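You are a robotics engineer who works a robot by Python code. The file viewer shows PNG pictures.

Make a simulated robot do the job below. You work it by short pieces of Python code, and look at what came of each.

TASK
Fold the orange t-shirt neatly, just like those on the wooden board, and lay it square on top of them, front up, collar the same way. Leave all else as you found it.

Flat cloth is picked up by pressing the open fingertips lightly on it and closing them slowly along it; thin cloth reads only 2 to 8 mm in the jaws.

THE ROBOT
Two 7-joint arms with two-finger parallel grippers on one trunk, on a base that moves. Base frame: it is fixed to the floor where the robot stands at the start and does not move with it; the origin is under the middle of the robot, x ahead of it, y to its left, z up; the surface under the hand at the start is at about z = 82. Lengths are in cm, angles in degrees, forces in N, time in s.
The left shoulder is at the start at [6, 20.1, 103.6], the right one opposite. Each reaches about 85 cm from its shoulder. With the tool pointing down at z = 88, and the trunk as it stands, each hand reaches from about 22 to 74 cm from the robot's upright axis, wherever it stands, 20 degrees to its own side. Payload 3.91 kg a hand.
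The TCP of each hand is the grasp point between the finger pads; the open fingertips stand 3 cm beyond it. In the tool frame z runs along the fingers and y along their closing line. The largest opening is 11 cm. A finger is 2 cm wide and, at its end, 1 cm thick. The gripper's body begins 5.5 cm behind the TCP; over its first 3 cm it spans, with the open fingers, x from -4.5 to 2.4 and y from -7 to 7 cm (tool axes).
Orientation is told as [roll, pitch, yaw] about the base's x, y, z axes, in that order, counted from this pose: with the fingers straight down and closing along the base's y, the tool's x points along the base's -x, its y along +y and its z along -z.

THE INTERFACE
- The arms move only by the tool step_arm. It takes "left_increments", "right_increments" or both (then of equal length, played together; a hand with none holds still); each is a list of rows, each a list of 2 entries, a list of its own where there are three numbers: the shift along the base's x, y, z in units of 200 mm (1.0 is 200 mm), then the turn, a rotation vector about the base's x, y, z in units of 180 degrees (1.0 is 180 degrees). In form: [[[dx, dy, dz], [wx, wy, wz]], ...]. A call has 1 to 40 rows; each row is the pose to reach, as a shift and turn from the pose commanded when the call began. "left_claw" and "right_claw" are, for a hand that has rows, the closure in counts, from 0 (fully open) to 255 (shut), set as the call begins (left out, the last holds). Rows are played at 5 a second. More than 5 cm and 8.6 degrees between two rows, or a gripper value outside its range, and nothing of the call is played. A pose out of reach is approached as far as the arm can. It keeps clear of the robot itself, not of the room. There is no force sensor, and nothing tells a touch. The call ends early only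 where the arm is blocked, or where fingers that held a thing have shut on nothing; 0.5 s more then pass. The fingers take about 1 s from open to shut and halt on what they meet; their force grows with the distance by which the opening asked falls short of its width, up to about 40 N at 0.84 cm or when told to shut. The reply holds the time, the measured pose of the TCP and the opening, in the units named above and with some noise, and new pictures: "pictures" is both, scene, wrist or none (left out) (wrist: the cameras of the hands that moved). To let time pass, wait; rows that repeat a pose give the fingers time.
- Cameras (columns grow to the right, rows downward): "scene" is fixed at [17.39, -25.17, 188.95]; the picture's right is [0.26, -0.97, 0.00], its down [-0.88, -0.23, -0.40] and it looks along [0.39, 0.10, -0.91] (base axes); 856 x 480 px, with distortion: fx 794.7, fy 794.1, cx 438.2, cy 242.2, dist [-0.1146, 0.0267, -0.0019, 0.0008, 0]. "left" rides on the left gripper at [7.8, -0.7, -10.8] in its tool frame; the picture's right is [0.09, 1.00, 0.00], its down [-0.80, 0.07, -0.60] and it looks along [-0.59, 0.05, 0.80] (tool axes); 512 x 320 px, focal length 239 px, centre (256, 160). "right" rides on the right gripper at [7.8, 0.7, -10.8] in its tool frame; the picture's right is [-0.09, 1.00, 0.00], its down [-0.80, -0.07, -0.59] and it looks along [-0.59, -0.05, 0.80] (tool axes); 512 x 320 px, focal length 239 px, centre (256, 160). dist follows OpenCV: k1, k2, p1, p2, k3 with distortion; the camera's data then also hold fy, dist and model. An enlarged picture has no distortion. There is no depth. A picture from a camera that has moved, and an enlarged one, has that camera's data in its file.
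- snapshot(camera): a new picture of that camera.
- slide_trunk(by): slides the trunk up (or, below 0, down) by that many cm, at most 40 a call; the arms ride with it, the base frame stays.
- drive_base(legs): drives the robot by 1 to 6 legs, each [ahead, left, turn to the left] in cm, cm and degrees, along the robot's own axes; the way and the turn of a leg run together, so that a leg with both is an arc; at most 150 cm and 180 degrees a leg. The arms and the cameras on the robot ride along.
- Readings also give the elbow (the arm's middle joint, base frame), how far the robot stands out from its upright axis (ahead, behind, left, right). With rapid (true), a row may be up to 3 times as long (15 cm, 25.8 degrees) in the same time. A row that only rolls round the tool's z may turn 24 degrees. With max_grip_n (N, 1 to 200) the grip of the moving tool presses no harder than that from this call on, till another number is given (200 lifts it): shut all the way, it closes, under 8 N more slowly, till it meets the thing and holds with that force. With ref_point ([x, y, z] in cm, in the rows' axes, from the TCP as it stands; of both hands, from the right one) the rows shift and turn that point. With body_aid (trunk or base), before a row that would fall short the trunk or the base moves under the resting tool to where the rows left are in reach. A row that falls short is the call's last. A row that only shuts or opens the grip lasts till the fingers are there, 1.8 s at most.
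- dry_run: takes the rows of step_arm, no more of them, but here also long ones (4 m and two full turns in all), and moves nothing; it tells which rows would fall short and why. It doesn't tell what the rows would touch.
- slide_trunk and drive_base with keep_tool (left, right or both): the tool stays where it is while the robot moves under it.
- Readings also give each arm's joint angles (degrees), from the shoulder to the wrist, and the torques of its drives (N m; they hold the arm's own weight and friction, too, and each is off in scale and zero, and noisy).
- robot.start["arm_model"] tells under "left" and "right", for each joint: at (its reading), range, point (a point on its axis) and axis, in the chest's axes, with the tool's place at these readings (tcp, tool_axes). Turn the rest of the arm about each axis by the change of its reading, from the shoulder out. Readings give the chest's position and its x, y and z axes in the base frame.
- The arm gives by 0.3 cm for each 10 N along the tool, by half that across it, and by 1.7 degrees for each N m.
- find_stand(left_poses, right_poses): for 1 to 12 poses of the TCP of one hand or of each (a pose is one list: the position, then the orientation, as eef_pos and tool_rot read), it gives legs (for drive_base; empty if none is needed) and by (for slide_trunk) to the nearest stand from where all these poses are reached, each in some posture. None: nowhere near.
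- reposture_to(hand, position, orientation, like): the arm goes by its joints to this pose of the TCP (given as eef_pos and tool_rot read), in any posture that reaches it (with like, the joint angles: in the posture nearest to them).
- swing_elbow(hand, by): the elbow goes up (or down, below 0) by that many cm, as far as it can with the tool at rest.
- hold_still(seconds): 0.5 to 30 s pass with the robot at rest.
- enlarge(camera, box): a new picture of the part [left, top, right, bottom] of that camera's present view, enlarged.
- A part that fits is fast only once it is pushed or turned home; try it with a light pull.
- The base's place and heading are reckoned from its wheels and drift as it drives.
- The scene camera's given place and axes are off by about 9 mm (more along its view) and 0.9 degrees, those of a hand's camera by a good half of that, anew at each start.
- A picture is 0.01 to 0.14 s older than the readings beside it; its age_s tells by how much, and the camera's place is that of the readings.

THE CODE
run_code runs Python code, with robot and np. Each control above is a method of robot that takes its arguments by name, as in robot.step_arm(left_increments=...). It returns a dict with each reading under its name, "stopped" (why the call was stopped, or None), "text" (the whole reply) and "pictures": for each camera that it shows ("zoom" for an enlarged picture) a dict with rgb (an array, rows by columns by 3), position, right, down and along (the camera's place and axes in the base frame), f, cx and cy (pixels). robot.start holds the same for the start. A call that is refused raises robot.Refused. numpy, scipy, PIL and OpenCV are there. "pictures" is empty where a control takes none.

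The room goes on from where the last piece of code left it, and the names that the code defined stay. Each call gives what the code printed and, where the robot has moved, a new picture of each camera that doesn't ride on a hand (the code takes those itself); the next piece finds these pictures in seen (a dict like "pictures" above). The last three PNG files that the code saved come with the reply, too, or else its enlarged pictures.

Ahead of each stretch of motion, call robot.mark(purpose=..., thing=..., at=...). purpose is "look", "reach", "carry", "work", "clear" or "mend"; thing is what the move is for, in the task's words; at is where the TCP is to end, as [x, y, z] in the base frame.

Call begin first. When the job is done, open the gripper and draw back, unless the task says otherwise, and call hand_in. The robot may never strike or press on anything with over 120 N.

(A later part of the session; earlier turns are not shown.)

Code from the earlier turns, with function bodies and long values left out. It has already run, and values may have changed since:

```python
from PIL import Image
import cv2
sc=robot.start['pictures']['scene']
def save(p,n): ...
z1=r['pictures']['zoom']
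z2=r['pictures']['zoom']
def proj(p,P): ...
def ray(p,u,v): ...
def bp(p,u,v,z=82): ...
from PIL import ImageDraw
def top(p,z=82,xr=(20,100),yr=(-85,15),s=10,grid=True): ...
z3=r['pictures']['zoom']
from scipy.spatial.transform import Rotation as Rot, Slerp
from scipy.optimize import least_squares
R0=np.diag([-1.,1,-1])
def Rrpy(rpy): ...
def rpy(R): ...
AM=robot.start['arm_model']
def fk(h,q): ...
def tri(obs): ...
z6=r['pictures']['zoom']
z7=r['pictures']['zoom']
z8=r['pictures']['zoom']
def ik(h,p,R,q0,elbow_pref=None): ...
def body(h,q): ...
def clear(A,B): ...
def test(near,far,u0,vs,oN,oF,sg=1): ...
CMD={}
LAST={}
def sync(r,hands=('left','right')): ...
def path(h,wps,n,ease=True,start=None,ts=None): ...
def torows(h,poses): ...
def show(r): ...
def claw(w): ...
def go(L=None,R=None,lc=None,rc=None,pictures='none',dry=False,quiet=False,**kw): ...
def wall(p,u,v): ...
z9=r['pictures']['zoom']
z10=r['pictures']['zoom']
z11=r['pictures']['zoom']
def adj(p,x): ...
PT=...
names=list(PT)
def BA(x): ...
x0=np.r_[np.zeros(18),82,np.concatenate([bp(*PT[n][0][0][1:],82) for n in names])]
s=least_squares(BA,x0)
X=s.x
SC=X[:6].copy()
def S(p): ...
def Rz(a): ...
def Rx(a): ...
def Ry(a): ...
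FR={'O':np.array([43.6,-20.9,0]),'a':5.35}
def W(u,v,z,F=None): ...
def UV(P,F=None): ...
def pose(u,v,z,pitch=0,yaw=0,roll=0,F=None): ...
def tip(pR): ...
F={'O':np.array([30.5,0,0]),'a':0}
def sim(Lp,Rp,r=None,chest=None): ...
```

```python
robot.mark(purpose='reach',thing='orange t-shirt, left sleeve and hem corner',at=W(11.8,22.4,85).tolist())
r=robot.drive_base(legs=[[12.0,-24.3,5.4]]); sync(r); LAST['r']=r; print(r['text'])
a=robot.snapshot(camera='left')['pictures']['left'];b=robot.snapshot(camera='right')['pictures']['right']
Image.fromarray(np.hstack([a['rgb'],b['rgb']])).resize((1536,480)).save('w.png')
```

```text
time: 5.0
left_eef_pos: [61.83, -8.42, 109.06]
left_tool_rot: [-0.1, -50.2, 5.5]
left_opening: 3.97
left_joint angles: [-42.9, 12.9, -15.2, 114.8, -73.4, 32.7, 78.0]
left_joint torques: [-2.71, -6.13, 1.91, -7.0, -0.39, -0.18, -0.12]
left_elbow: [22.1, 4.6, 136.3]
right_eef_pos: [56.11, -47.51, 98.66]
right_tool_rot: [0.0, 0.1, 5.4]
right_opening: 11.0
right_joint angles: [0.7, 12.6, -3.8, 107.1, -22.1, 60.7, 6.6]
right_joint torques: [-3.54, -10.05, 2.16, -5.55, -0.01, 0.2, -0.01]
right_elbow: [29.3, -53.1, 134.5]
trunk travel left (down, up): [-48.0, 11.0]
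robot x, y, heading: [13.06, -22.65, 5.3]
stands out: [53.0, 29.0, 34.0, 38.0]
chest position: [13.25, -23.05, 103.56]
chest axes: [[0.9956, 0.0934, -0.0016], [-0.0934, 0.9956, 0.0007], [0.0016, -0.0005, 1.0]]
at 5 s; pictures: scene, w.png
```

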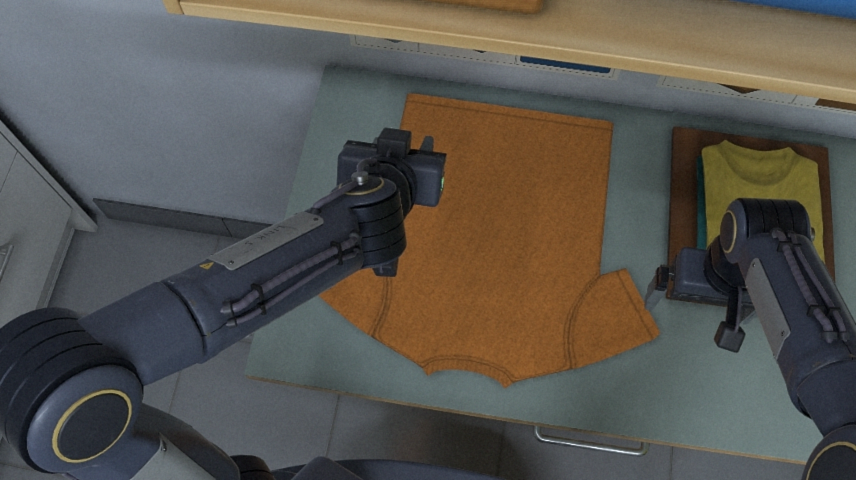

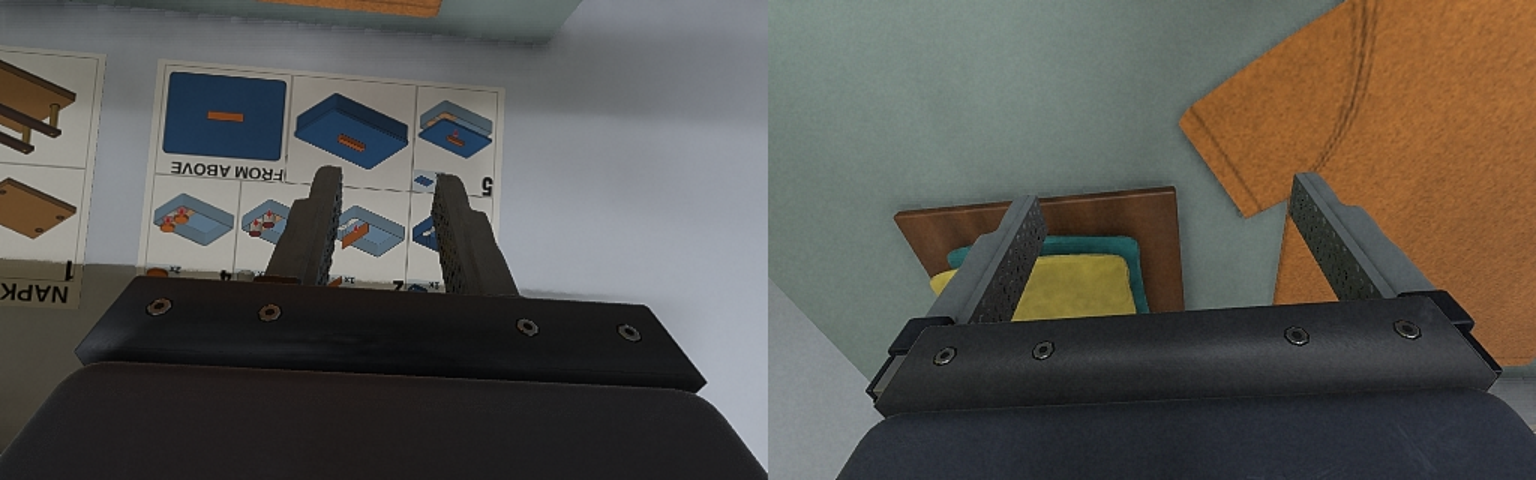

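```python
RC=X[12:18].copy(); LC=X[6:12].copy()
def Wc(p,h,Rtool=None):
    Rt=(Rtool if Rtool is not None else CMD[h][1])@R0; c=RC if h=='right' else LC
    return adj(p,np.r_[Rt@c[:3],Rt@c[3:]])
bb=Wc(b,'right')
for n,(u,v) in dict(cuffRtop=(1179,123),cuffRlow=(1245,218)).items(): print(n,np.round(bp(bb,(u-768)/1.5,v/1.5,82.15),2))
print('boardNR',bp(bb,(893-768)/1.5,216/1.5,83.4))
sc1=seen['scene']
r=robot.enlarge(camera='right',box=[70,110,290,230]); z12=r['pictures']['zoom']; save(z12,'z12.png')
r=robot.enlarge(camera='scene',box=[400,240,680,400]); z13=r['pictures']['zoom']; save(z13,'z13.png')
def topF(p,z=82.15,ur=(-8,50),vr=(-32,32),s=14,F=None):
    F=F or FR
    us=ur[1]-np.arange(int((ur[1]-ur[0])*s))/s; vs=vr[1]-np.arange(int((vr[1]-vr[0])*s))/s
    U,V=np.meshgrid(us,vs,indexing='ij'); P=np.stack([U,V,np.full_like(U,z)],-1)@Rz(F['a']).T+F['O']
    uv=proj(p,P).astype(np.float32); uv[((P-p['position'])@p['along'])<=0]=-10
    im=Image.fromarray(cv2.remap(p['rgb'],uv[...,0],uv[...,1],cv2.INTER_CUBIC)); d=ImageDraw.Draw(im,'RGBA')
    for x in range(int(np.ceil(ur[0]/5)*5),int(ur[1])+1,5):
        d.line([(0,(ur[1]-x)*s),(im.width,(ur[1]-x)*s)],fill=(255,255,255,70 if x%10==0 else 30)); d.text((2,(ur[1]-x)*s),str(x),fill=(255,255,0))
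    for y in range(int(np.ceil(vr[0]/5)*5),int(vr[1])+1,5):
        d.line([((vr[1]-y)*s,0),((vr[1]-y)*s,im.height)],fill=(255,255,255,70 if y%10==0 else 30)); d.text(((vr[1]-y)*s+2,2),str(y),fill=(255,255,0))
    return im
topF(S(sc1)).save('t.png')
```

```text
cuffRtop [ 57.21 -45.66  82.15]
cuffRlow [ 65.76 -39.27  82.15]
boardNR [ 64.9257594  -69.95456034  83.4       ]
at 5 s; pictures: z12.png, z13.png, t.png
```

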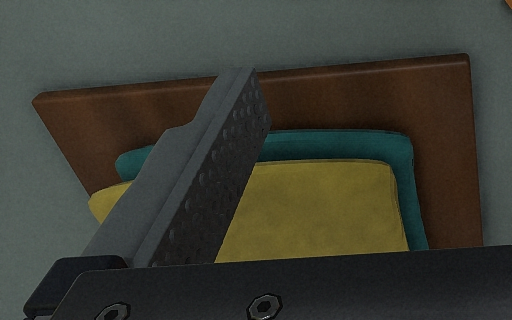

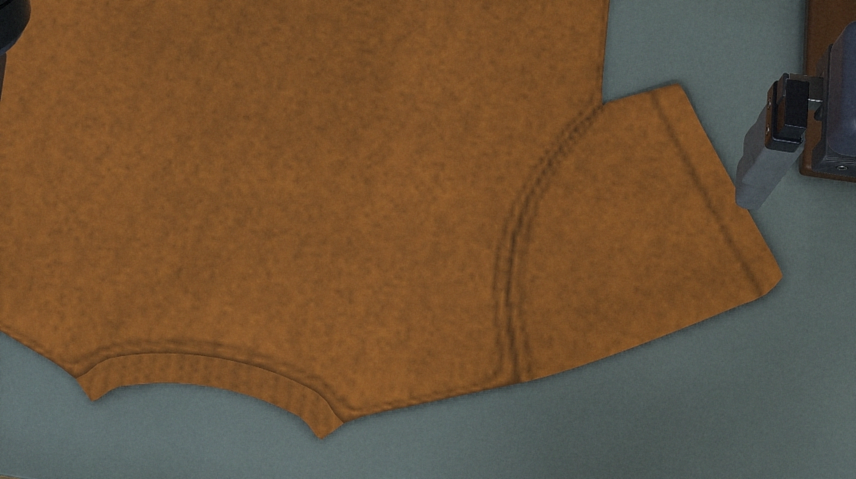

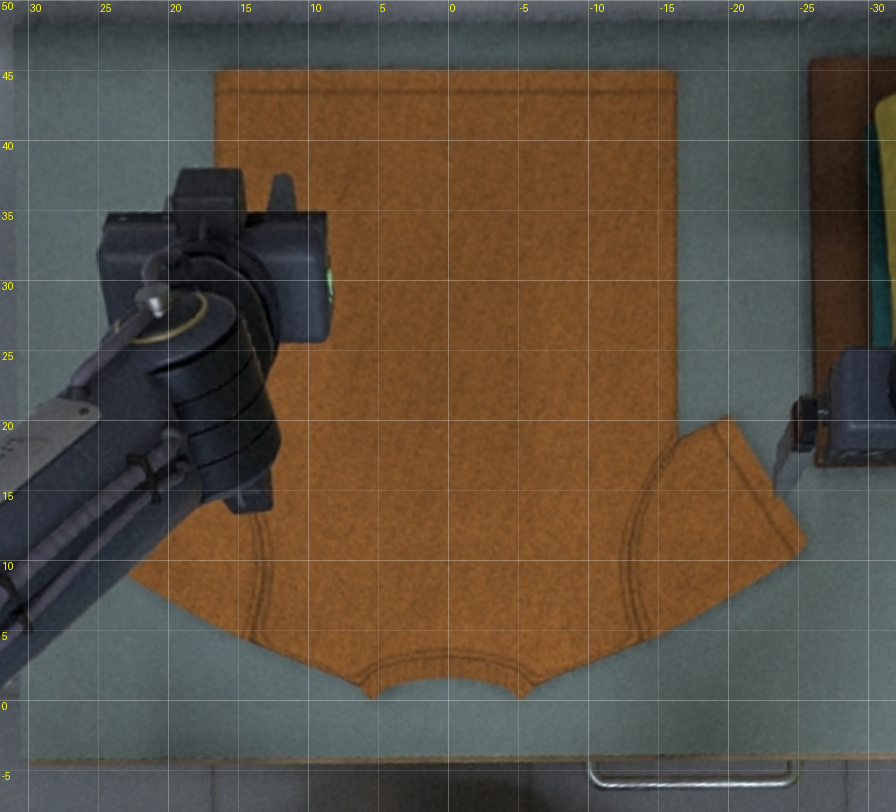

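```python
FR['O']=FR['O']+Rz(FR['a'])@np.array([0,0.12,0])
oN=(25,10); oF=(33,-10)
L=path('left',[pose(36,15,94,40,-8),pose(42.6,13.75,84.6,*oF)],18)
R=path('right',[pose(11,5,92,18,7),pose(11.8,22.4,84.6,*oN)],18)
go(L=L,R=R,dry=True); print(sim(L[::3]+L[-1:],R[::3]+R[-1:]))
robot.mark(purpose='reach',thing='orange t-shirt, left sleeve and hem corner',at=R[-1][0].tolist())
r=go(L=L,R=R,rc=claw(4),pictures='wrist')
def wr(r=None,name='w.png'):
    if r is None or 'left' not in r['pictures']: a=robot.snapshot(camera='left')['pictures']['left']
    else: a=r['pictures']['left']
    if r is None or 'right' not in r['pictures']: b=robot.snapshot(camera='right')['pictures']['right']
    else: b=r['pictures']['right']
    Image.fromarray(np.hstack([a['rgb'],b['rgb']])).resize((2048,640),Image.BICUBIC).save(name); return a,b
a,b=wr(r)
```

```text
DRY every row is in reach
([22.5, 18.0, 13.5, 9.7, 7.4, 4.1, 1.8], {'left': [0.0, 60.0, 11.0, 65.0, -48.0, 30.0, 23.0], 'right': [-57.0, 64.0, -2.0, 84.0, -45.0, 39.0, 79.0]})
t 9.8 stopped None
  left [83.08, -2.9, 87.14] [-0.3, -32.9, -4.5] open 3.97 err [-0.01  0.09  0.02] 
     q [-0.8, 59.6, 8.1, 65.8, -44.4, 28.9, 21.8] tq [-6.85, -19.66, 3.15, -5.95, -0.03, -0.56, -0.11] elb [45.7, 5.8, 119.8]
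  right [51.93, 2.38, 87.37] [0.1, -24.8, 15.3] open 4.06 err [-0.1   0.09  0.05] 
     q [-55.4, 63.5, 0.4, 84.7, -48.3, 40.4, 81.2] tq [-3.89, -20.58, 1.37, -4.92, -0.25, 0.04, -0.08] elb [36.3, -22.7, 126.3]
at 10 s; pictures: scene
```

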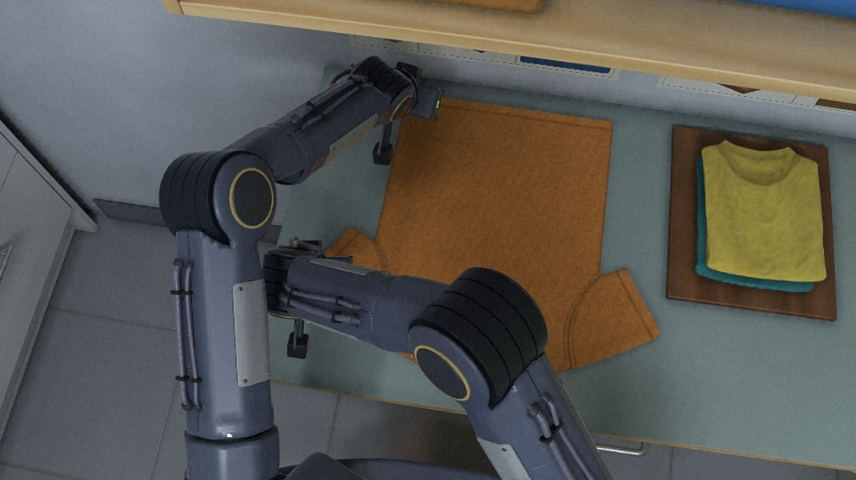

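```python
def ov(p,h,pts,name,k=2,rot=True):
    im=Image.fromarray(p['rgb']).resize((512*k,320*k),Image.BICUBIC); d=ImageDraw.Draw(im); q=Wc(p,h)
    for P,c in pts:
        u,v=(proj(q,P)+.5)*k; d.ellipse([u-2,v-2,u+2,v+2],fill=c)
    (im.rotate(180) if rot else im).save(name)
def tips(h,w,dz=0):
    p,R=CMD[h]; return [p+R@[x,y,3]+[0,0,dz] for x in(-.8,.8) for y in(-w/2,w/2,-w/2-1,w/2+1)]
for h,p in(('left',a),('right',b)):
    ov(p,h,[(P,'cyan') for P in tips(h,4)]+[(np.r_[P[:2],82.15],'red') for P in tips(h,4)],h+'.png')
```

```text
at 10 s; pictures: left.png, right.png
```

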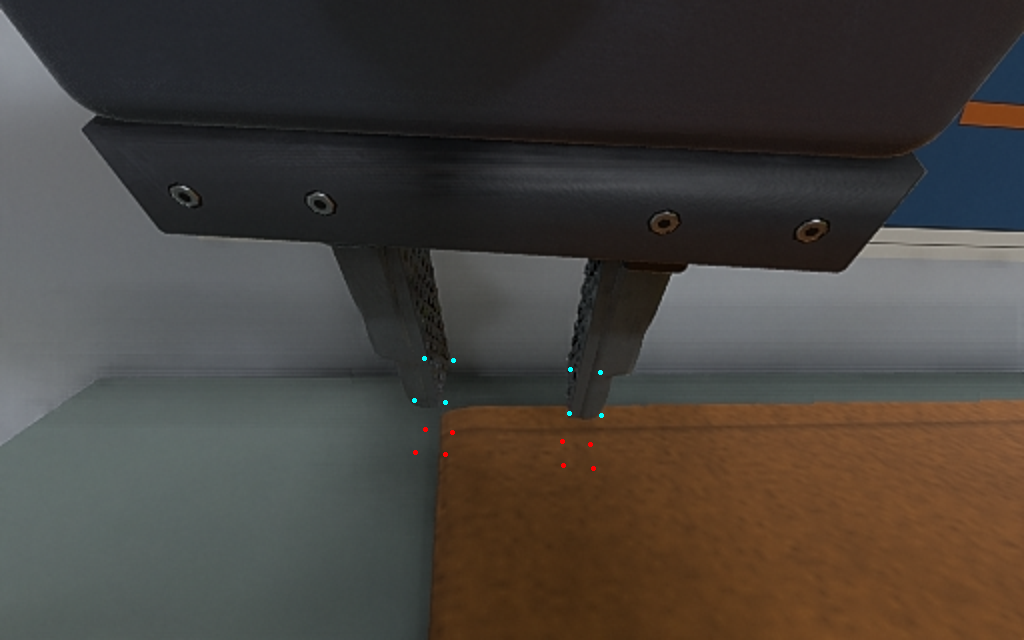

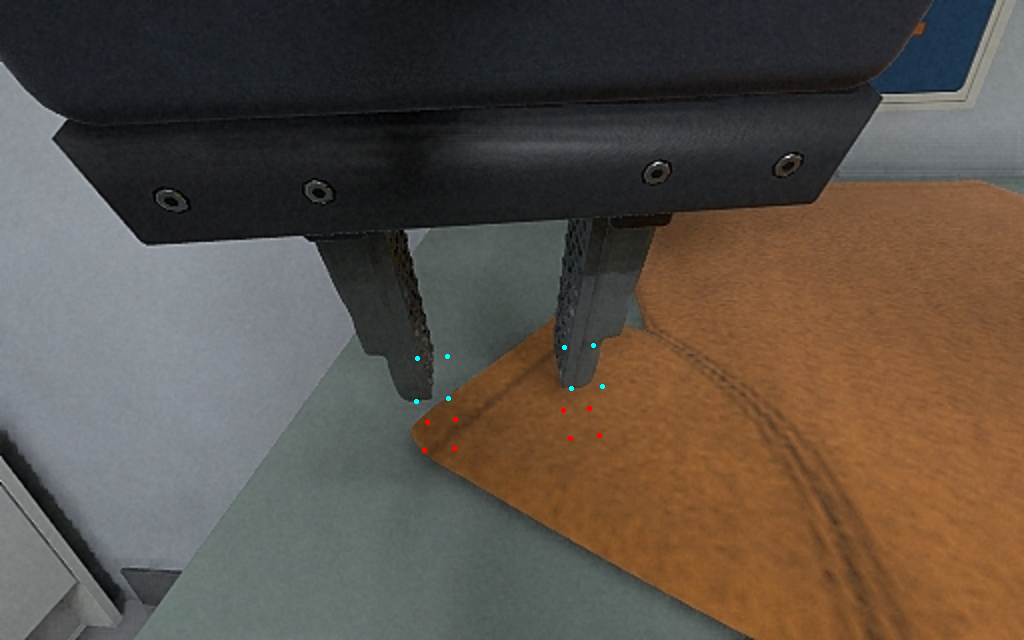

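```python
def jac(h,r):
    q=np.array(r[h+'_joint angles']); t,R,_=fk(h,q); J=[]
    for i in range(7):
        d=np.zeros(7); d[i]=.01; t2,R2,_=fk(h,q+d); J.append(((t2+3*R2[:,2])-(t+3*R[:,2]))/100/np.radians(.01))
    return np.array(J)@np.array(r['chest axes'])
def force(h,r,r0):
    J=jac(h,r); dt=np.array(r[h+'_joint torques'])-np.array(r0[h+'_joint torques'])
    w=np.array([1,1,1,1.5,4,4,4.]); return np.round(-np.linalg.lstsq(J*w[:,None],dt*w,rcond=None)[0],1)
gL=(42.9,13.4); gR=(12.1,22.0)
r0=go(L=path('left',[pose(*gL,82.95,*oF)],3),R=path('right',[pose(*gR,82.85,*oN)],3))
r=go(L=[pose(*gL,82.45,*oF)],R=[pose(*gR,82.35,*oN)])
print(force('left',r,r0),force('right',r,r0))
```

```text
t 10.9 stopped None
  left [83.39, -3.31, 85.44] [-0.3, -32.9, -4.5] open 3.97 err [-0.03 -0.   -0.03] 
     q [-1.2, 61.8, 7.1, 64.8, -44.8, 27.5, 22.5] tq [-7.37, -19.9, 2.77, -5.46, -0.12, -0.65, -0.05] elb [46.4, 5.3, 118.8]
  right [52.29, 1.94, 85.66] [0.0, -24.8, 15.3] open 4.06 err [-0.07  0.02  0.09] 
     q [-55.3, 65.0, -0.9, 85.4, -49.3, 37.9, 82.4] tq [-4.18, -20.55, 1.53, -4.88, -0.28, 0.12, 0.0] elb [36.6, -22.2, 125.6]
t 11.4 stopped None
  left [83.4, -3.29, 85.25] [-0.4, -33.1, -4.5] open 3.97 err [-0.02  0.02  0.28] 
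     q [-1.1, 62.1, 7.0, 64.8, -44.8, 27.0, 22.6] tq [-5.75, -17.02, 2.2, -4.71, -0.11, -0.29, -0.08] elb [46.4, 5.3, 118.6]
  right [52.26, 1.95, 85.37] [0.1, -24.9, 15.3] open 4.06 err [-0.1   0.03  0.3 ] 
     q [-55.4, 65.4, -1.2, 85.4, -49.5, 37.4, 82.8] tq [-4.08, -17.43, 1.25, -4.16, -0.17, 0.07, 0.08] elb [36.5, -22.0, 125.5]
[-2.  -0.5  5.2] [-1.1 -1.1  5.5]
at 11 s; pictures: scene
```

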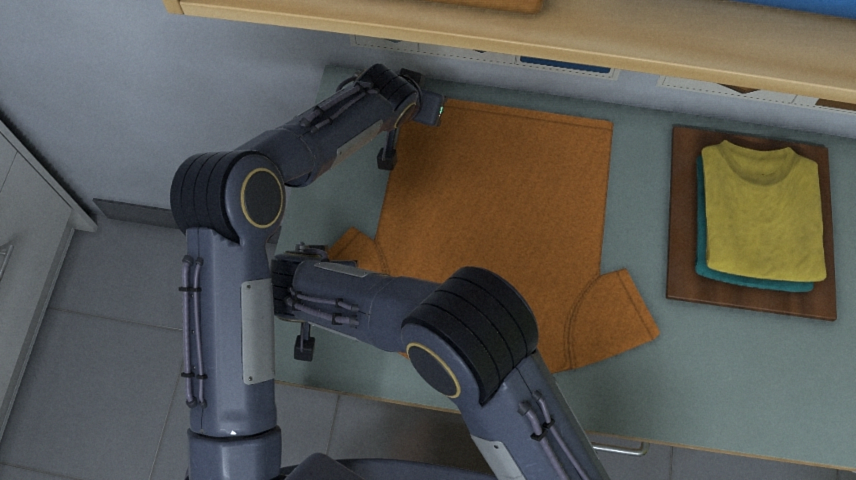

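```python
def shift(h,d,n,ease=False): return path(h,[(CMD[h][0]+np.array(d,float),CMD[h][1])],n,ease)
yL=CMD['left'][1][:,1]; yR=CMD['right'][1][:,1]
r=go(L=shift('left',-yL*.9,3),R=shift('right',-yR*.9,3),lc=claw(2.2),rc=claw(2.2),max_grip_n=7)
r=go(L=shift('left',-yL*.9,3),R=shift('right',-yR*.9,3),lc=255,rc=255,pictures='wrist')
def pair(r=None,name='p.png',box=(136,60,376,210)):
    ims=[]
    for h in('left','right'):
        p=r['pictures'][h] if r is not None and h in r['pictures'] else robot.snapshot(camera=h)['pictures'][h]
        LAST[h]=p; ims.append(np.array(Image.fromarray(p['rgb']).rotate(180)))
    Image.fromarray(np.hstack(ims)).resize((1536,480),Image.BICUBIC).save(name)
def zoomw(h,name,box=(166,40,346,160)):
    p=robot.enlarge(camera=h,box=list(box))['pictures']['zoom']; Image.fromarray(p['rgb']).rotate(180).save(name); return p
pair(r); zoomw('left','zl.png'); zoomw('right','zr.png')
```

```text
t 13.1 stopped None
  left [83.36, -4.25, 85.23] [-0.4, -33.6, -4.3] open 2.14 err [ 0.01 -0.05  0.26] 
     q [-2.6, 62.2, 5.7, 65.3, -45.2, 26.1, 24.6] tq [-5.33, -16.18, 2.1, -4.72, -0.02, 0.15, -0.14] elb [46.5, 4.5, 118.8]
  right [52.46, 1.1, 85.35] [0.2, -25.3, 15.3] open 2.26 err [-0.14  0.05  0.28] 
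     q [-55.4, 64.5, -2.1, 87.3, -50.3, 36.0, 83.5] tq [-4.14, -17.55, 1.16, -3.29, -0.12, -0.11, 0.05] elb [36.5, -22.4, 125.8]
t 14.8 stopped None
  left [83.31, -5.08, 85.25] [-0.4, -33.4, -4.6] open 0.53 err [0.03 0.02 0.28] 
     q [-3.6, 62.4, 5.3, 65.3, -45.2, 26.3, 25.3] tq [-6.23, -16.69, 2.06, -3.95, -0.01, 0.18, -0.09] elb [46.6, 4.0, 118.9]
  right [52.7, 0.24, 85.36] [0.1, -25.3, 15.4] open 0.22 err [-0.14  0.06  0.29] 
     q [-55.1, 63.6, -2.7, 88.9, -50.7, 34.9, 83.6] tq [-3.59, -17.22, 1.1, -3.79, -0.15, 0.32, -0.05] elb [36.5, -22.8, 126.2]
at 15 s; pictures: scene, p.png, zl.png, zr.png
```

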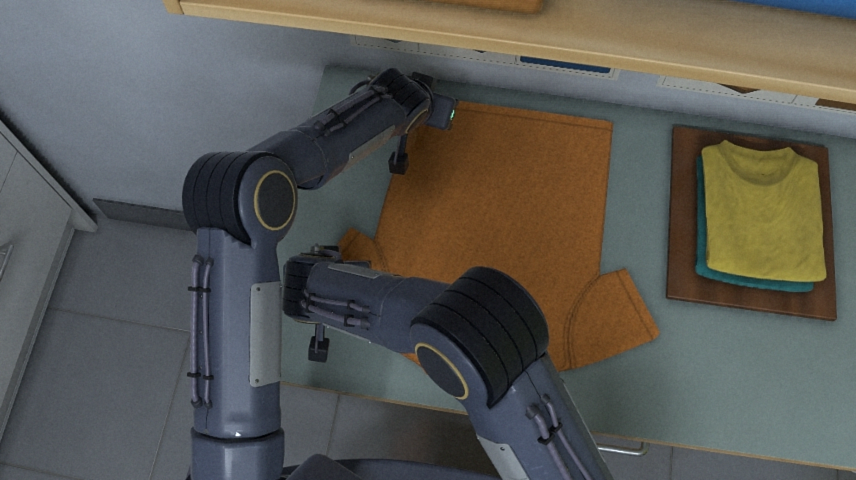

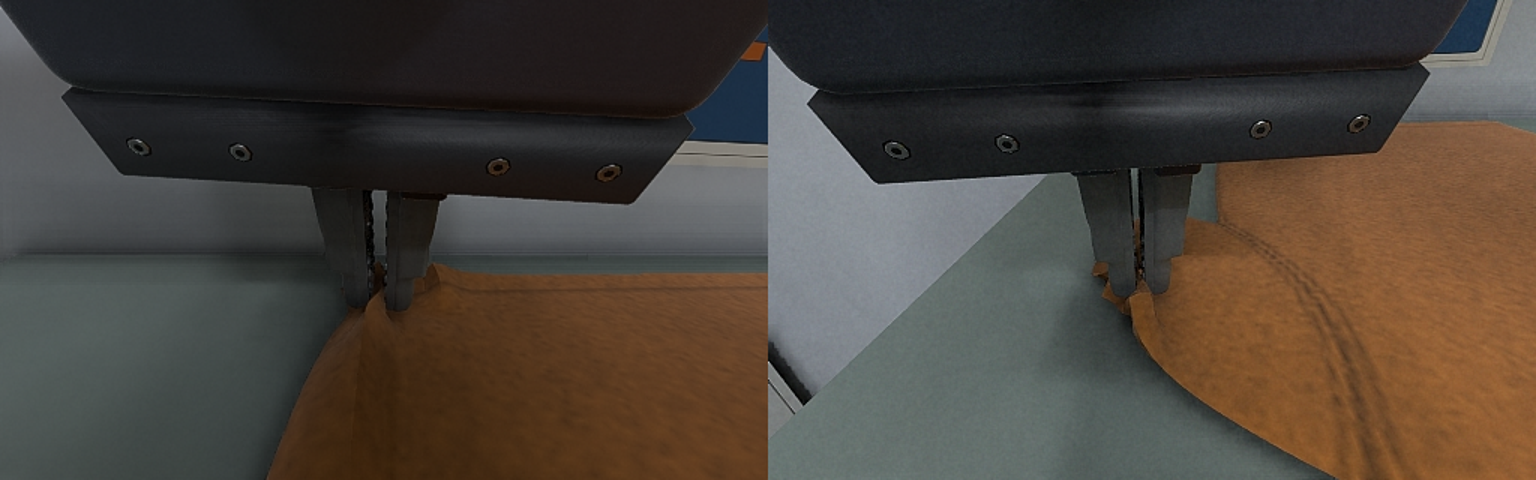

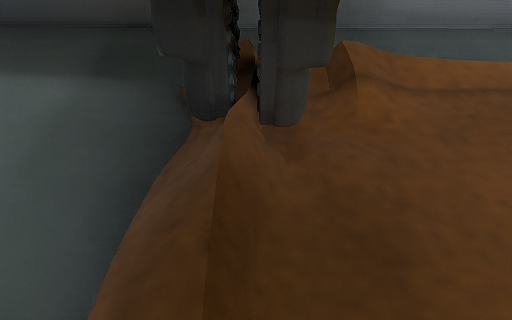

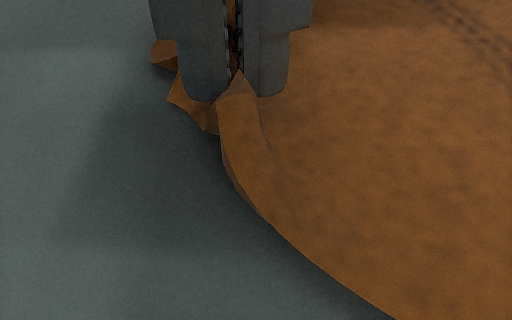

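```python
tl=UV(tip(CMD['left'])); tr=UV(tip(CMD['right'])); print(tl,tr)
def arc(t0,v1,H,z1,o,roll1,n,u1=None,k=9):
    wp=[]; u1=t0[0] if u1 is None else u1
    for s in np.linspace(0,1,k)[1:]:
        th=np.pi*s; f=0.5*(0.5-0.5*np.cos(th))+0.5*s
        wp.append(pose(t0[0]+(u1-t0[0])*s,t0[1]+(v1-t0[1])*f,t0[2]+(z1-t0[2])*s+H*np.sin(th),*o,roll1*s))
    return wp,np.linspace(0,1,k)
wl,ts=arc(tl,6.0,2.2,83.9,oF,20,16); wr_,_=arc(tr,-2.2,8.3,83.9,oN,33,16)
L=path('left',wl,18,ts=ts); R=path('right',wr_,18,ts=ts)
go(L=L,R=R,dry=True)
robot.mark(purpose='work',thing='orange t-shirt: fold the left side in',at=R[-1][0].tolist())
r=go(L=L,R=R,lc=255,rc=255,max_grip_n=25,pictures='wrist'); pair(r)
```

```text
[42.58743328 11.62734604 82.45      ] [12.41256672 20.22734604 82.35      ]
DRY every row is in reach
t 19.7 stopped None
  left [83.82, -11.55, 86.33] [22.2, -27.7, -16.0] open 0.34 err [-0.06  0.03 -0.03] 
     q [-20.8, 70.5, -5.4, 55.4, -53.8, 42.9, 35.4] tq [-6.6, -20.63, 1.19, -6.17, -0.41, -0.26, -0.13] elb [47.4, -6.3, 118.1]
  right [54.93, -23.55, 86.12] [36.4, -26.0, -0.8] open 0.22 err [-0.13  0.04  0.06] 
     q [-28.7, 41.0, -25.1, 130.4, -56.0, -31.6, 64.7] tq [-4.36, -12.29, 1.19, -1.63, 0.02, -0.97, 0.05] elb [40.2, -39.4, 131.2]
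at 20 s; pictures: scene, p.png
```

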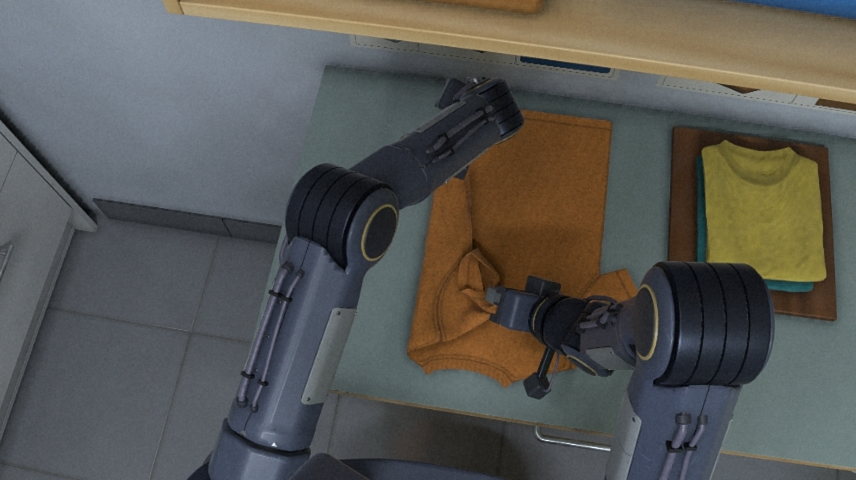

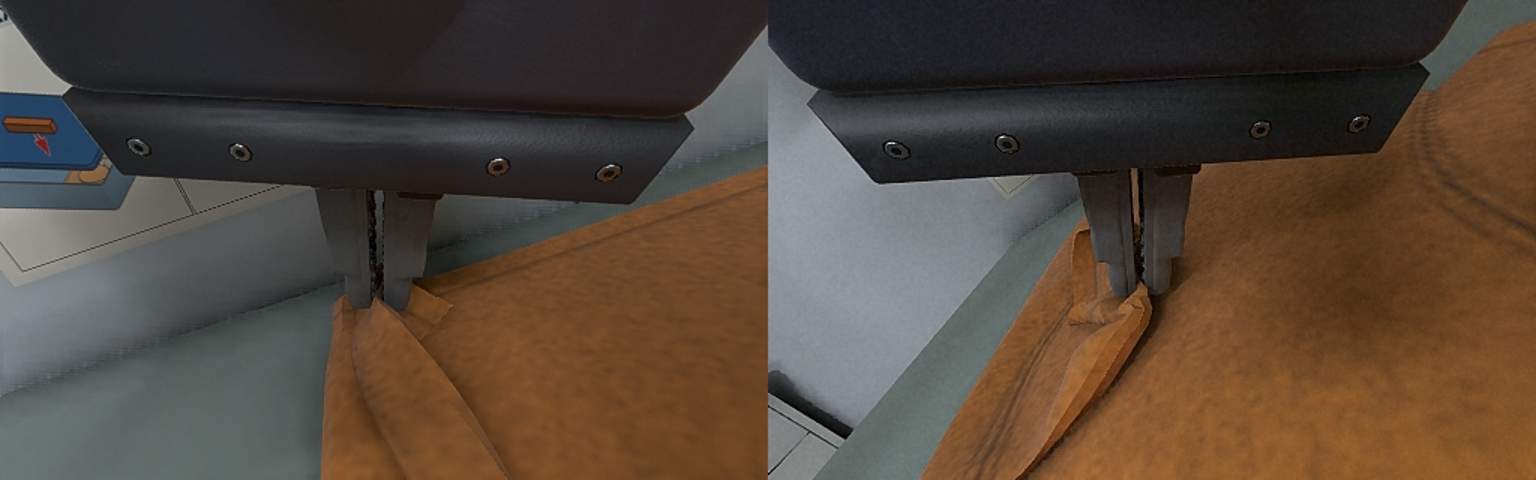

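```python
z=robot.enlarge(camera='scene',box=[370,170,600,400])['pictures']['zoom']; save(z,'z.png')
topF(S(seen['scene']),z=82.5,vr=(-28,22)).save('t.png')
zoomw('left','zl.png',(136,0,376,160))
```

```text
at 20 s; pictures: z.png, t.png, zl.png
```

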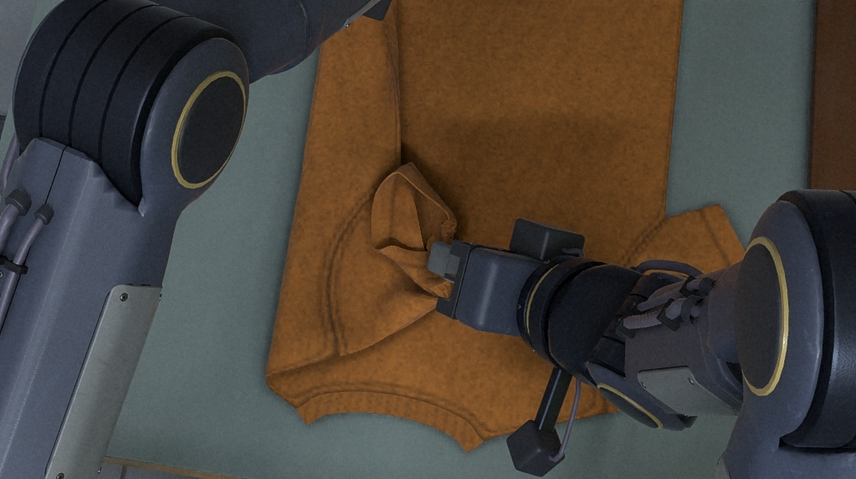

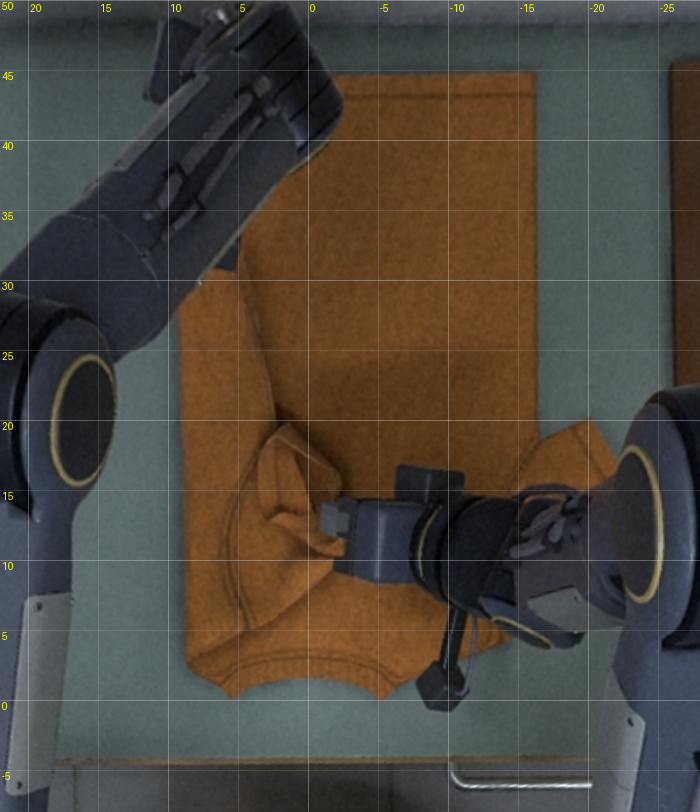

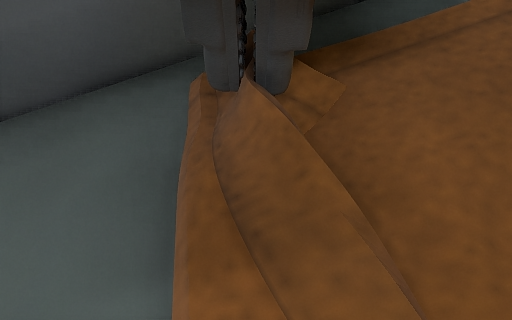

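```python
r=go(L=path('left',[pose(42.7,5.0,83.9,*oF,20)],2),R=path('right',[pose(12.4,-2.3,83.9,*oN,33)],2),quiet=True)
L=path('left',[pose(42.7,2.5,84.0,*oF,10)],6); R=path('right',[pose(12.6,-5.5,84.3,*oN,18)],6)
robot.mark(purpose='clear',thing='orange t-shirt, left side',at=R[-1][0].tolist())
r=go(L=L,R=R,lc=claw(3),rc=claw(3),pictures='wrist'); pair(r)
z=robot.enlarge(camera='scene',box=[370,170,600,400])['pictures']['zoom']; save(z,'z.png')
```

```text
t 22.3 stopped None
  left [84.24, -14.54, 86.53] [11.6, -30.8, -10.7] open 3.04 err [-0.04  0.08  0.  ] 
     q [-19.1, 70.1, -0.9, 54.7, -49.7, 39.3, 35.4] tq [-7.05, -19.95, 1.93, -6.84, -0.21, -0.26, -0.11] elb [47.6, -5.4, 117.9]
  right [55.43, -26.18, 86.93] [19.8, -26.6, 6.8] open 3.01 err [-0.07  0.06  0.11] 
     q [-35.4, 36.2, -27.4, 129.5, -57.0, -13.6, 64.4] tq [-4.4, -11.37, 1.12, -2.96, -0.01, -0.51, 0.05] elb [37.0, -39.5, 133.2]
at 22 s; pictures: scene, p.png, z.png
```

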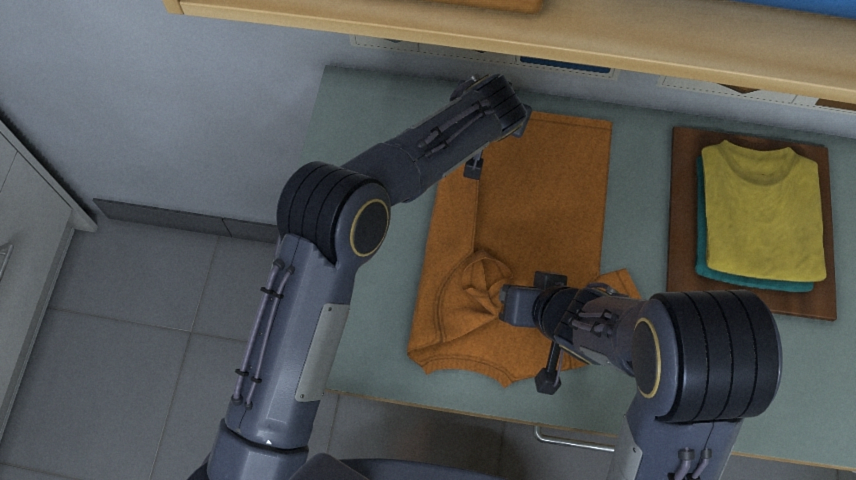

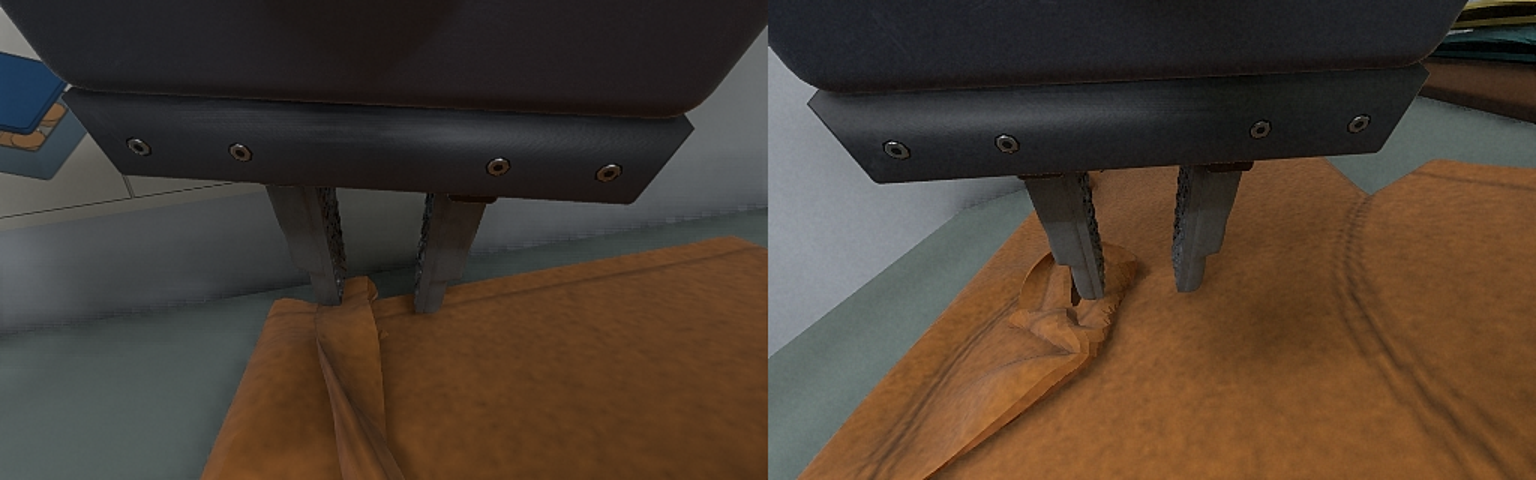

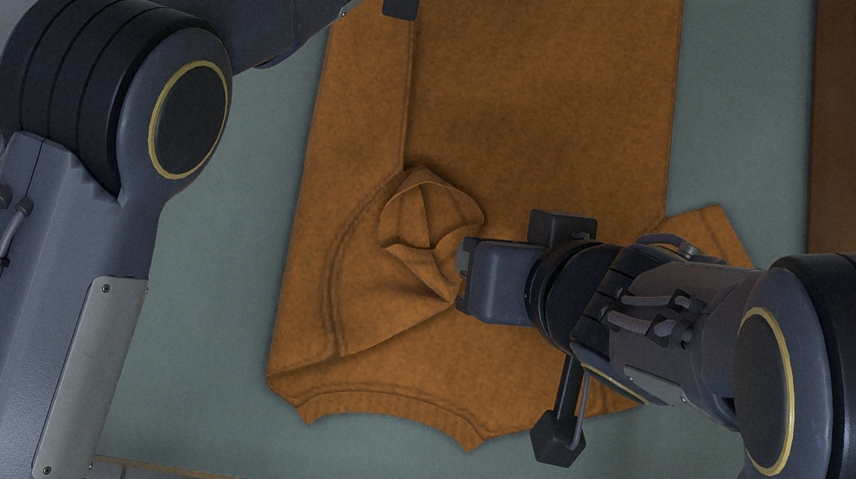

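```python
z=robot.enlarge(camera='scene',box=[430,235,560,335])['pictures']['zoom']; topF(S(z),z=83,ur=(3,25),vr=(-10,12),s=36).save('t.png')
zl=zoomw('left','zl.png',(196,20,356,160)); zr=zoomw('right','zr.png',(206,40,386,180))
for n in('zl','zr'):
    im=Image.open(n+'.png'); im=im.resize((im.width*2,im.height*2),Image.BICUBIC); Image.fromarray(np.clip(np.array(im)*1.5,0,255).astype('uint8')).save(n+'.png')
```

```text
at 22 s; pictures: t.png, zl.png, zr.png
```

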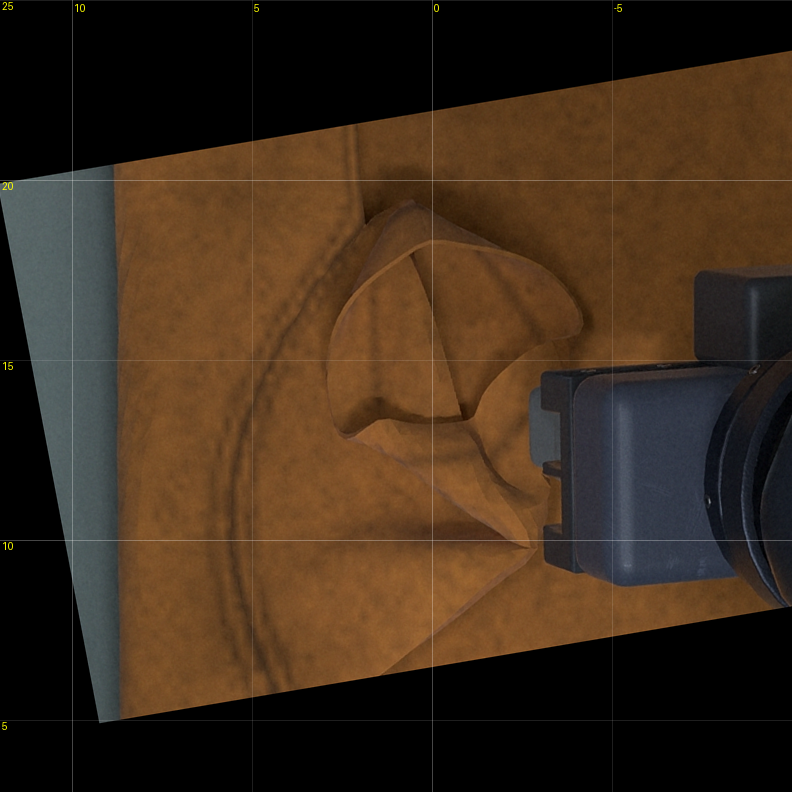

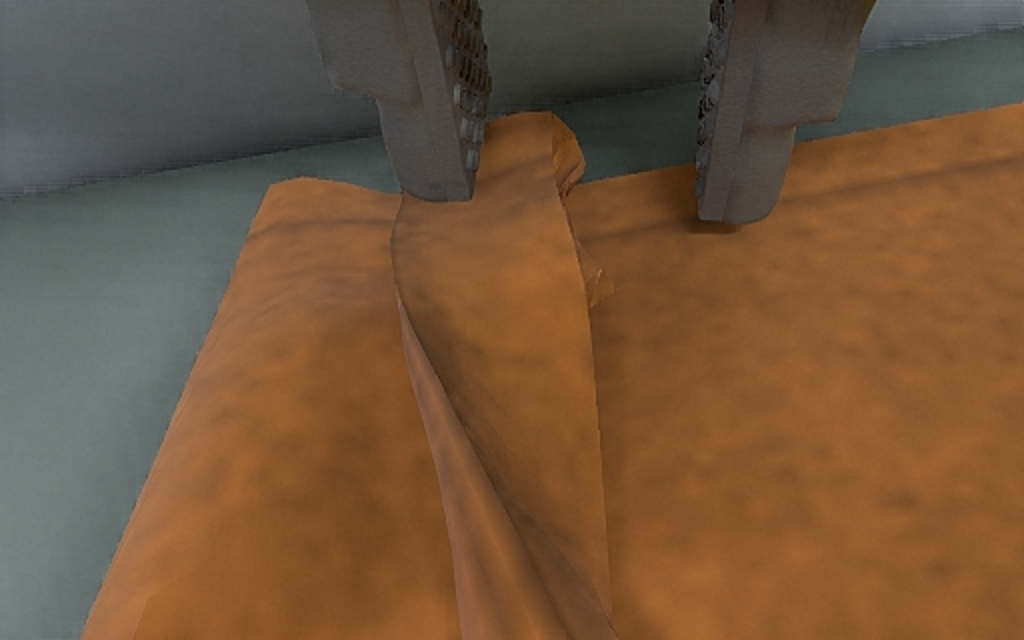

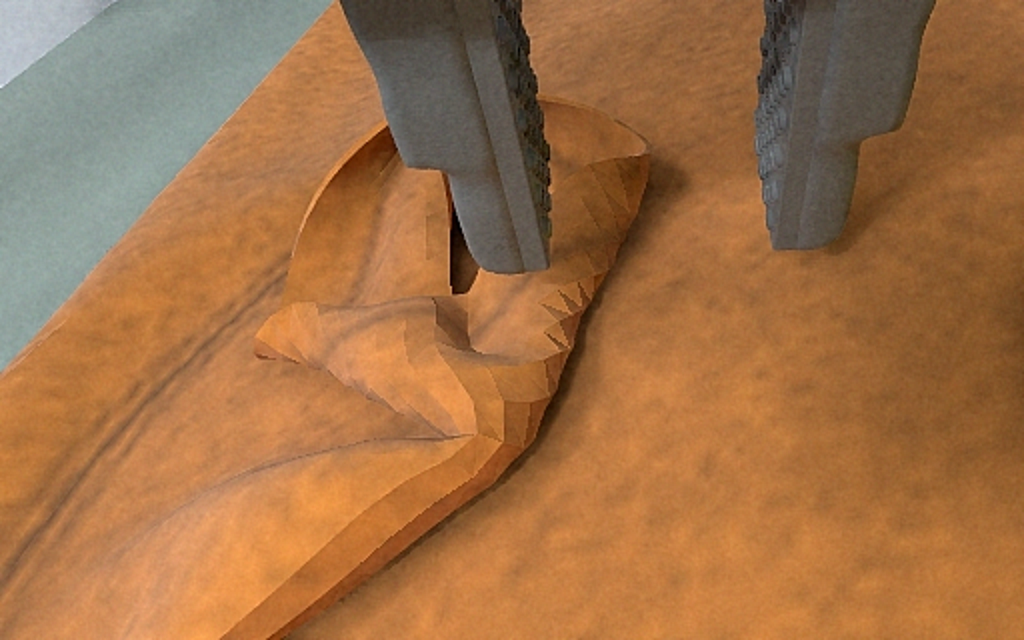

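```python
# refine hand cameras on the visible fingertips
def unrot(p,u,v,k=2): H,Wd=p['rgb'].shape[:2]; return (Wd-1-(u+.5)/k+.5, H-1-(v+.5)/k+.5)
def onu(p,u,v,uu):
    d=Rz(FR['a']).T@ray(p,u,v); o=UV(p['position']); return o+d*(uu-o[0])/d[0]
print(zl['rgb'].shape,zr['rgb'].shape)
ZL=Wc(zl,'left'); ZR=Wc(zr,'right')
for n,uv in dict(foldtop=(300,178),flap=(390,193),tailtop=(540,113),base=(640,172),base2=(1000,106)).items(): print(n,np.round(onu(ZL,*unrot(zl,*uv),44.8),2))
for h,Z,z_,pts in(('left',ZL,zl,[(470,200),(702,222)]),('right',ZR,zr,[(548,268),(773,248)])):
    p,R=CMD[h]
    for uv in pts:
        d=R.T@ray(Z,*unrot(z_,*uv)); o=R.T@(Z['position']-p); print(h,'tip in tool',np.round(o+d*(3-o[2])/d[2],2))
def scpx(u,v,zz=83): return proj(S(z),W(u,v,zz))
for n,(uvs,uvw) in dict(corner=((12.85,2.55),(257,345)),knee=((9.8,-2.75),(470,436)),rimR=((15.8,-4.15),(649,153)),crease=((13.35,-0.8),(452,293))).items():
    Xp,e=tri([(S(z),*scpx(*uvs)),(ZR,*unrot(zr,*uvw))]); print(n,np.round(UV(Xp),2),e)
```

```text
(320, 512, 3) (320, 512, 3)
foldtop [44.8   7.32 83.21]
flap [44.8   5.96 82.67]
tailtop [44.8   3.3  83.68]
base [44.8   1.81 82.29]
base2 [44.8  -4.43 82.41]
left tip in tool [0.95 1.72 3.  ]
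left tip in tool [ 1.   -1.53  3.  ]
right tip in tool [0.7 2.  3. ]
right tip in tool [ 0.66 -1.19  3.  ]
corner [12.69  2.46 83.66] [[2.6, -2.4], [2.3, -2.7]]
knee [ 9.49 -2.71 83.83] [[-1.0, 0.8], [-0.9, 1.1]]
rimR [15.54 -4.22 83.76] [[3.0, -1.0], [2.3, -1.7]]
crease [13.29 -0.88 83.37] [[3.0, -2.0], [2.4, -2.5]]
at 22 s; pictures: none, as the robot has not moved
```

```python
RC[1]-=0.3; LC[1]-=0.1
L=path('left',[pose(43.0,3.9,84.8,*oF,3),pose(43.3,4.0,83.5,*oF,0)],7)
R=path('right',[pose(13.0,-2,85.6,*oN,8),pose(13.2,1.3,84.9,*oN,0),pose(13.2,1.4,83.4,*oN,0)],7)
robot.mark(purpose='mend',thing='turned-back cuff and hem corner of the orange t-shirt',at=R[-1][0].tolist())
r=go(L=L,R=R,lc=claw(5),pictures='wrist'); pair(r)
def zz2(boxl=(176,20,356,160),boxr=(176,40,356,180),name='zz.png',g=1.4):
    ims=[]
    for h,bx in(('left',boxl),('right',boxr)):
        p=robot.enlarge(camera=h,box=list(bx))['pictures']['zoom']; LAST['z'+h]=p; ims.append(np.array(Image.fromarray(p['rgb']).rotate(180)))
    Image.fromarray(np.clip(np.hstack(ims)*g,0,255).astype('uint8')).resize((1536,480),Image.BICUBIC).save(name)
zz2()
```

```text
t 24.3 stopped None
  left [84.73, -12.56, 86.06] [0.1, -33.1, -4.5] open 5.05 err [0.03 0.07 0.04] 
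     q [-11.8, 67.7, 4.6, 57.7, -45.8, 32.0, 31.4] tq [-7.2, -19.77, 2.39, -6.09, -0.16, -0.52, -0.09] elb [47.8, -1.1, 117.8]
  right [55.28, -18.37, 86.3] [0.2, -24.9, 15.3] open 3.01 err [-0.1   0.12  0.18] 
     q [-54.5, 47.4, -25.3, 117.6, -50.2, 10.7, 73.1] tq [-3.84, -13.34, 0.39, -3.34, -0.11, -0.07, -0.04] elb [34.3, -30.0, 132.1]
at 24 s; pictures: scene, p.png, zz.png
```

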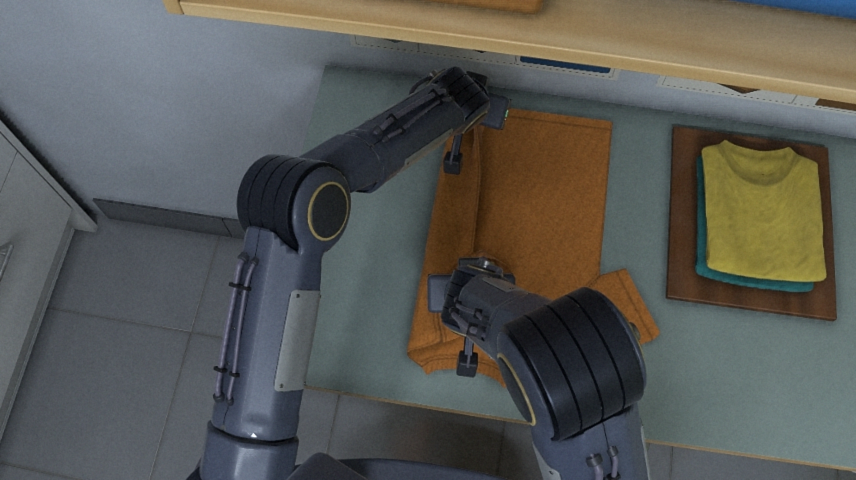

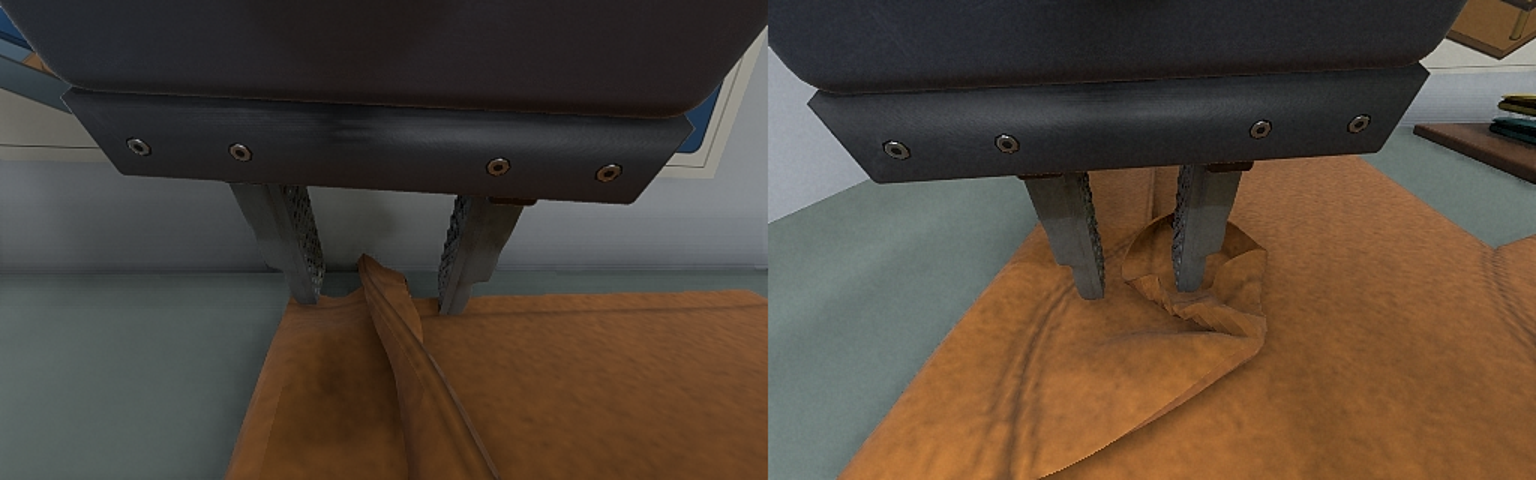

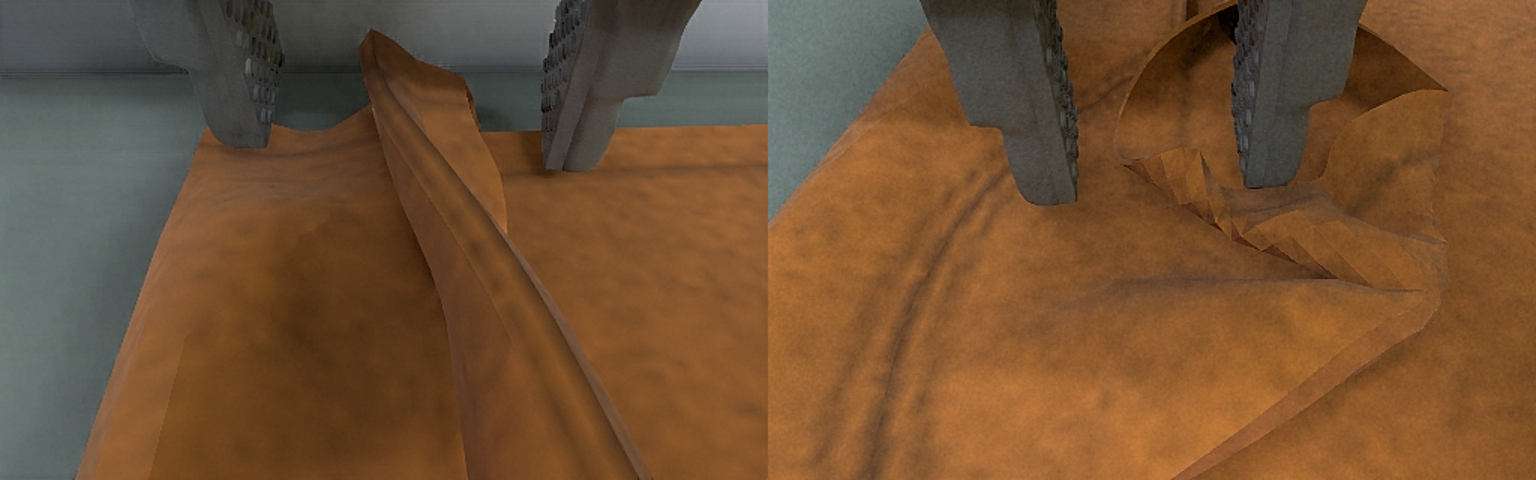

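```python
yR=CMD['right'][1][:,1]
L=path('left',[pose(43.3,0,83.5,*oF,0),pose(43.3,-3.2,83.45,*oF,0)],7)
R=shift('right',-yR*1.1,3); R=R+[R[-1]]*4
r=go(L=L,R=R,rc=255,max_grip_n=7); zz2(name='z0.png')
```

```text
t 26.4 stopped None
  left [85.41, -19.72, 85.95] [0.1, -33.0, -4.6] open 5.05 err [ 0.04  0.08 -0.02] 
     q [-18.8, 74.2, 3.7, 48.8, -44.7, 36.8, 35.0] tq [-6.99, -21.54, 2.13, -6.05, -0.2, -0.61, -0.07] elb [48.4, -6.2, 115.9]
  right [55.6, -19.49, 86.19] [0.2, -25.0, 15.2] open 0.25 err [-0.07  0.06  0.07] 
     q [-54.1, 47.0, -26.9, 118.6, -51.0, 8.9, 72.7] tq [-4.33, -12.59, 0.32, -3.09, -0.15, -0.07, 0.05] elb [34.3, -30.2, 132.1]
at 27 s; pictures: scene, z0.png
```

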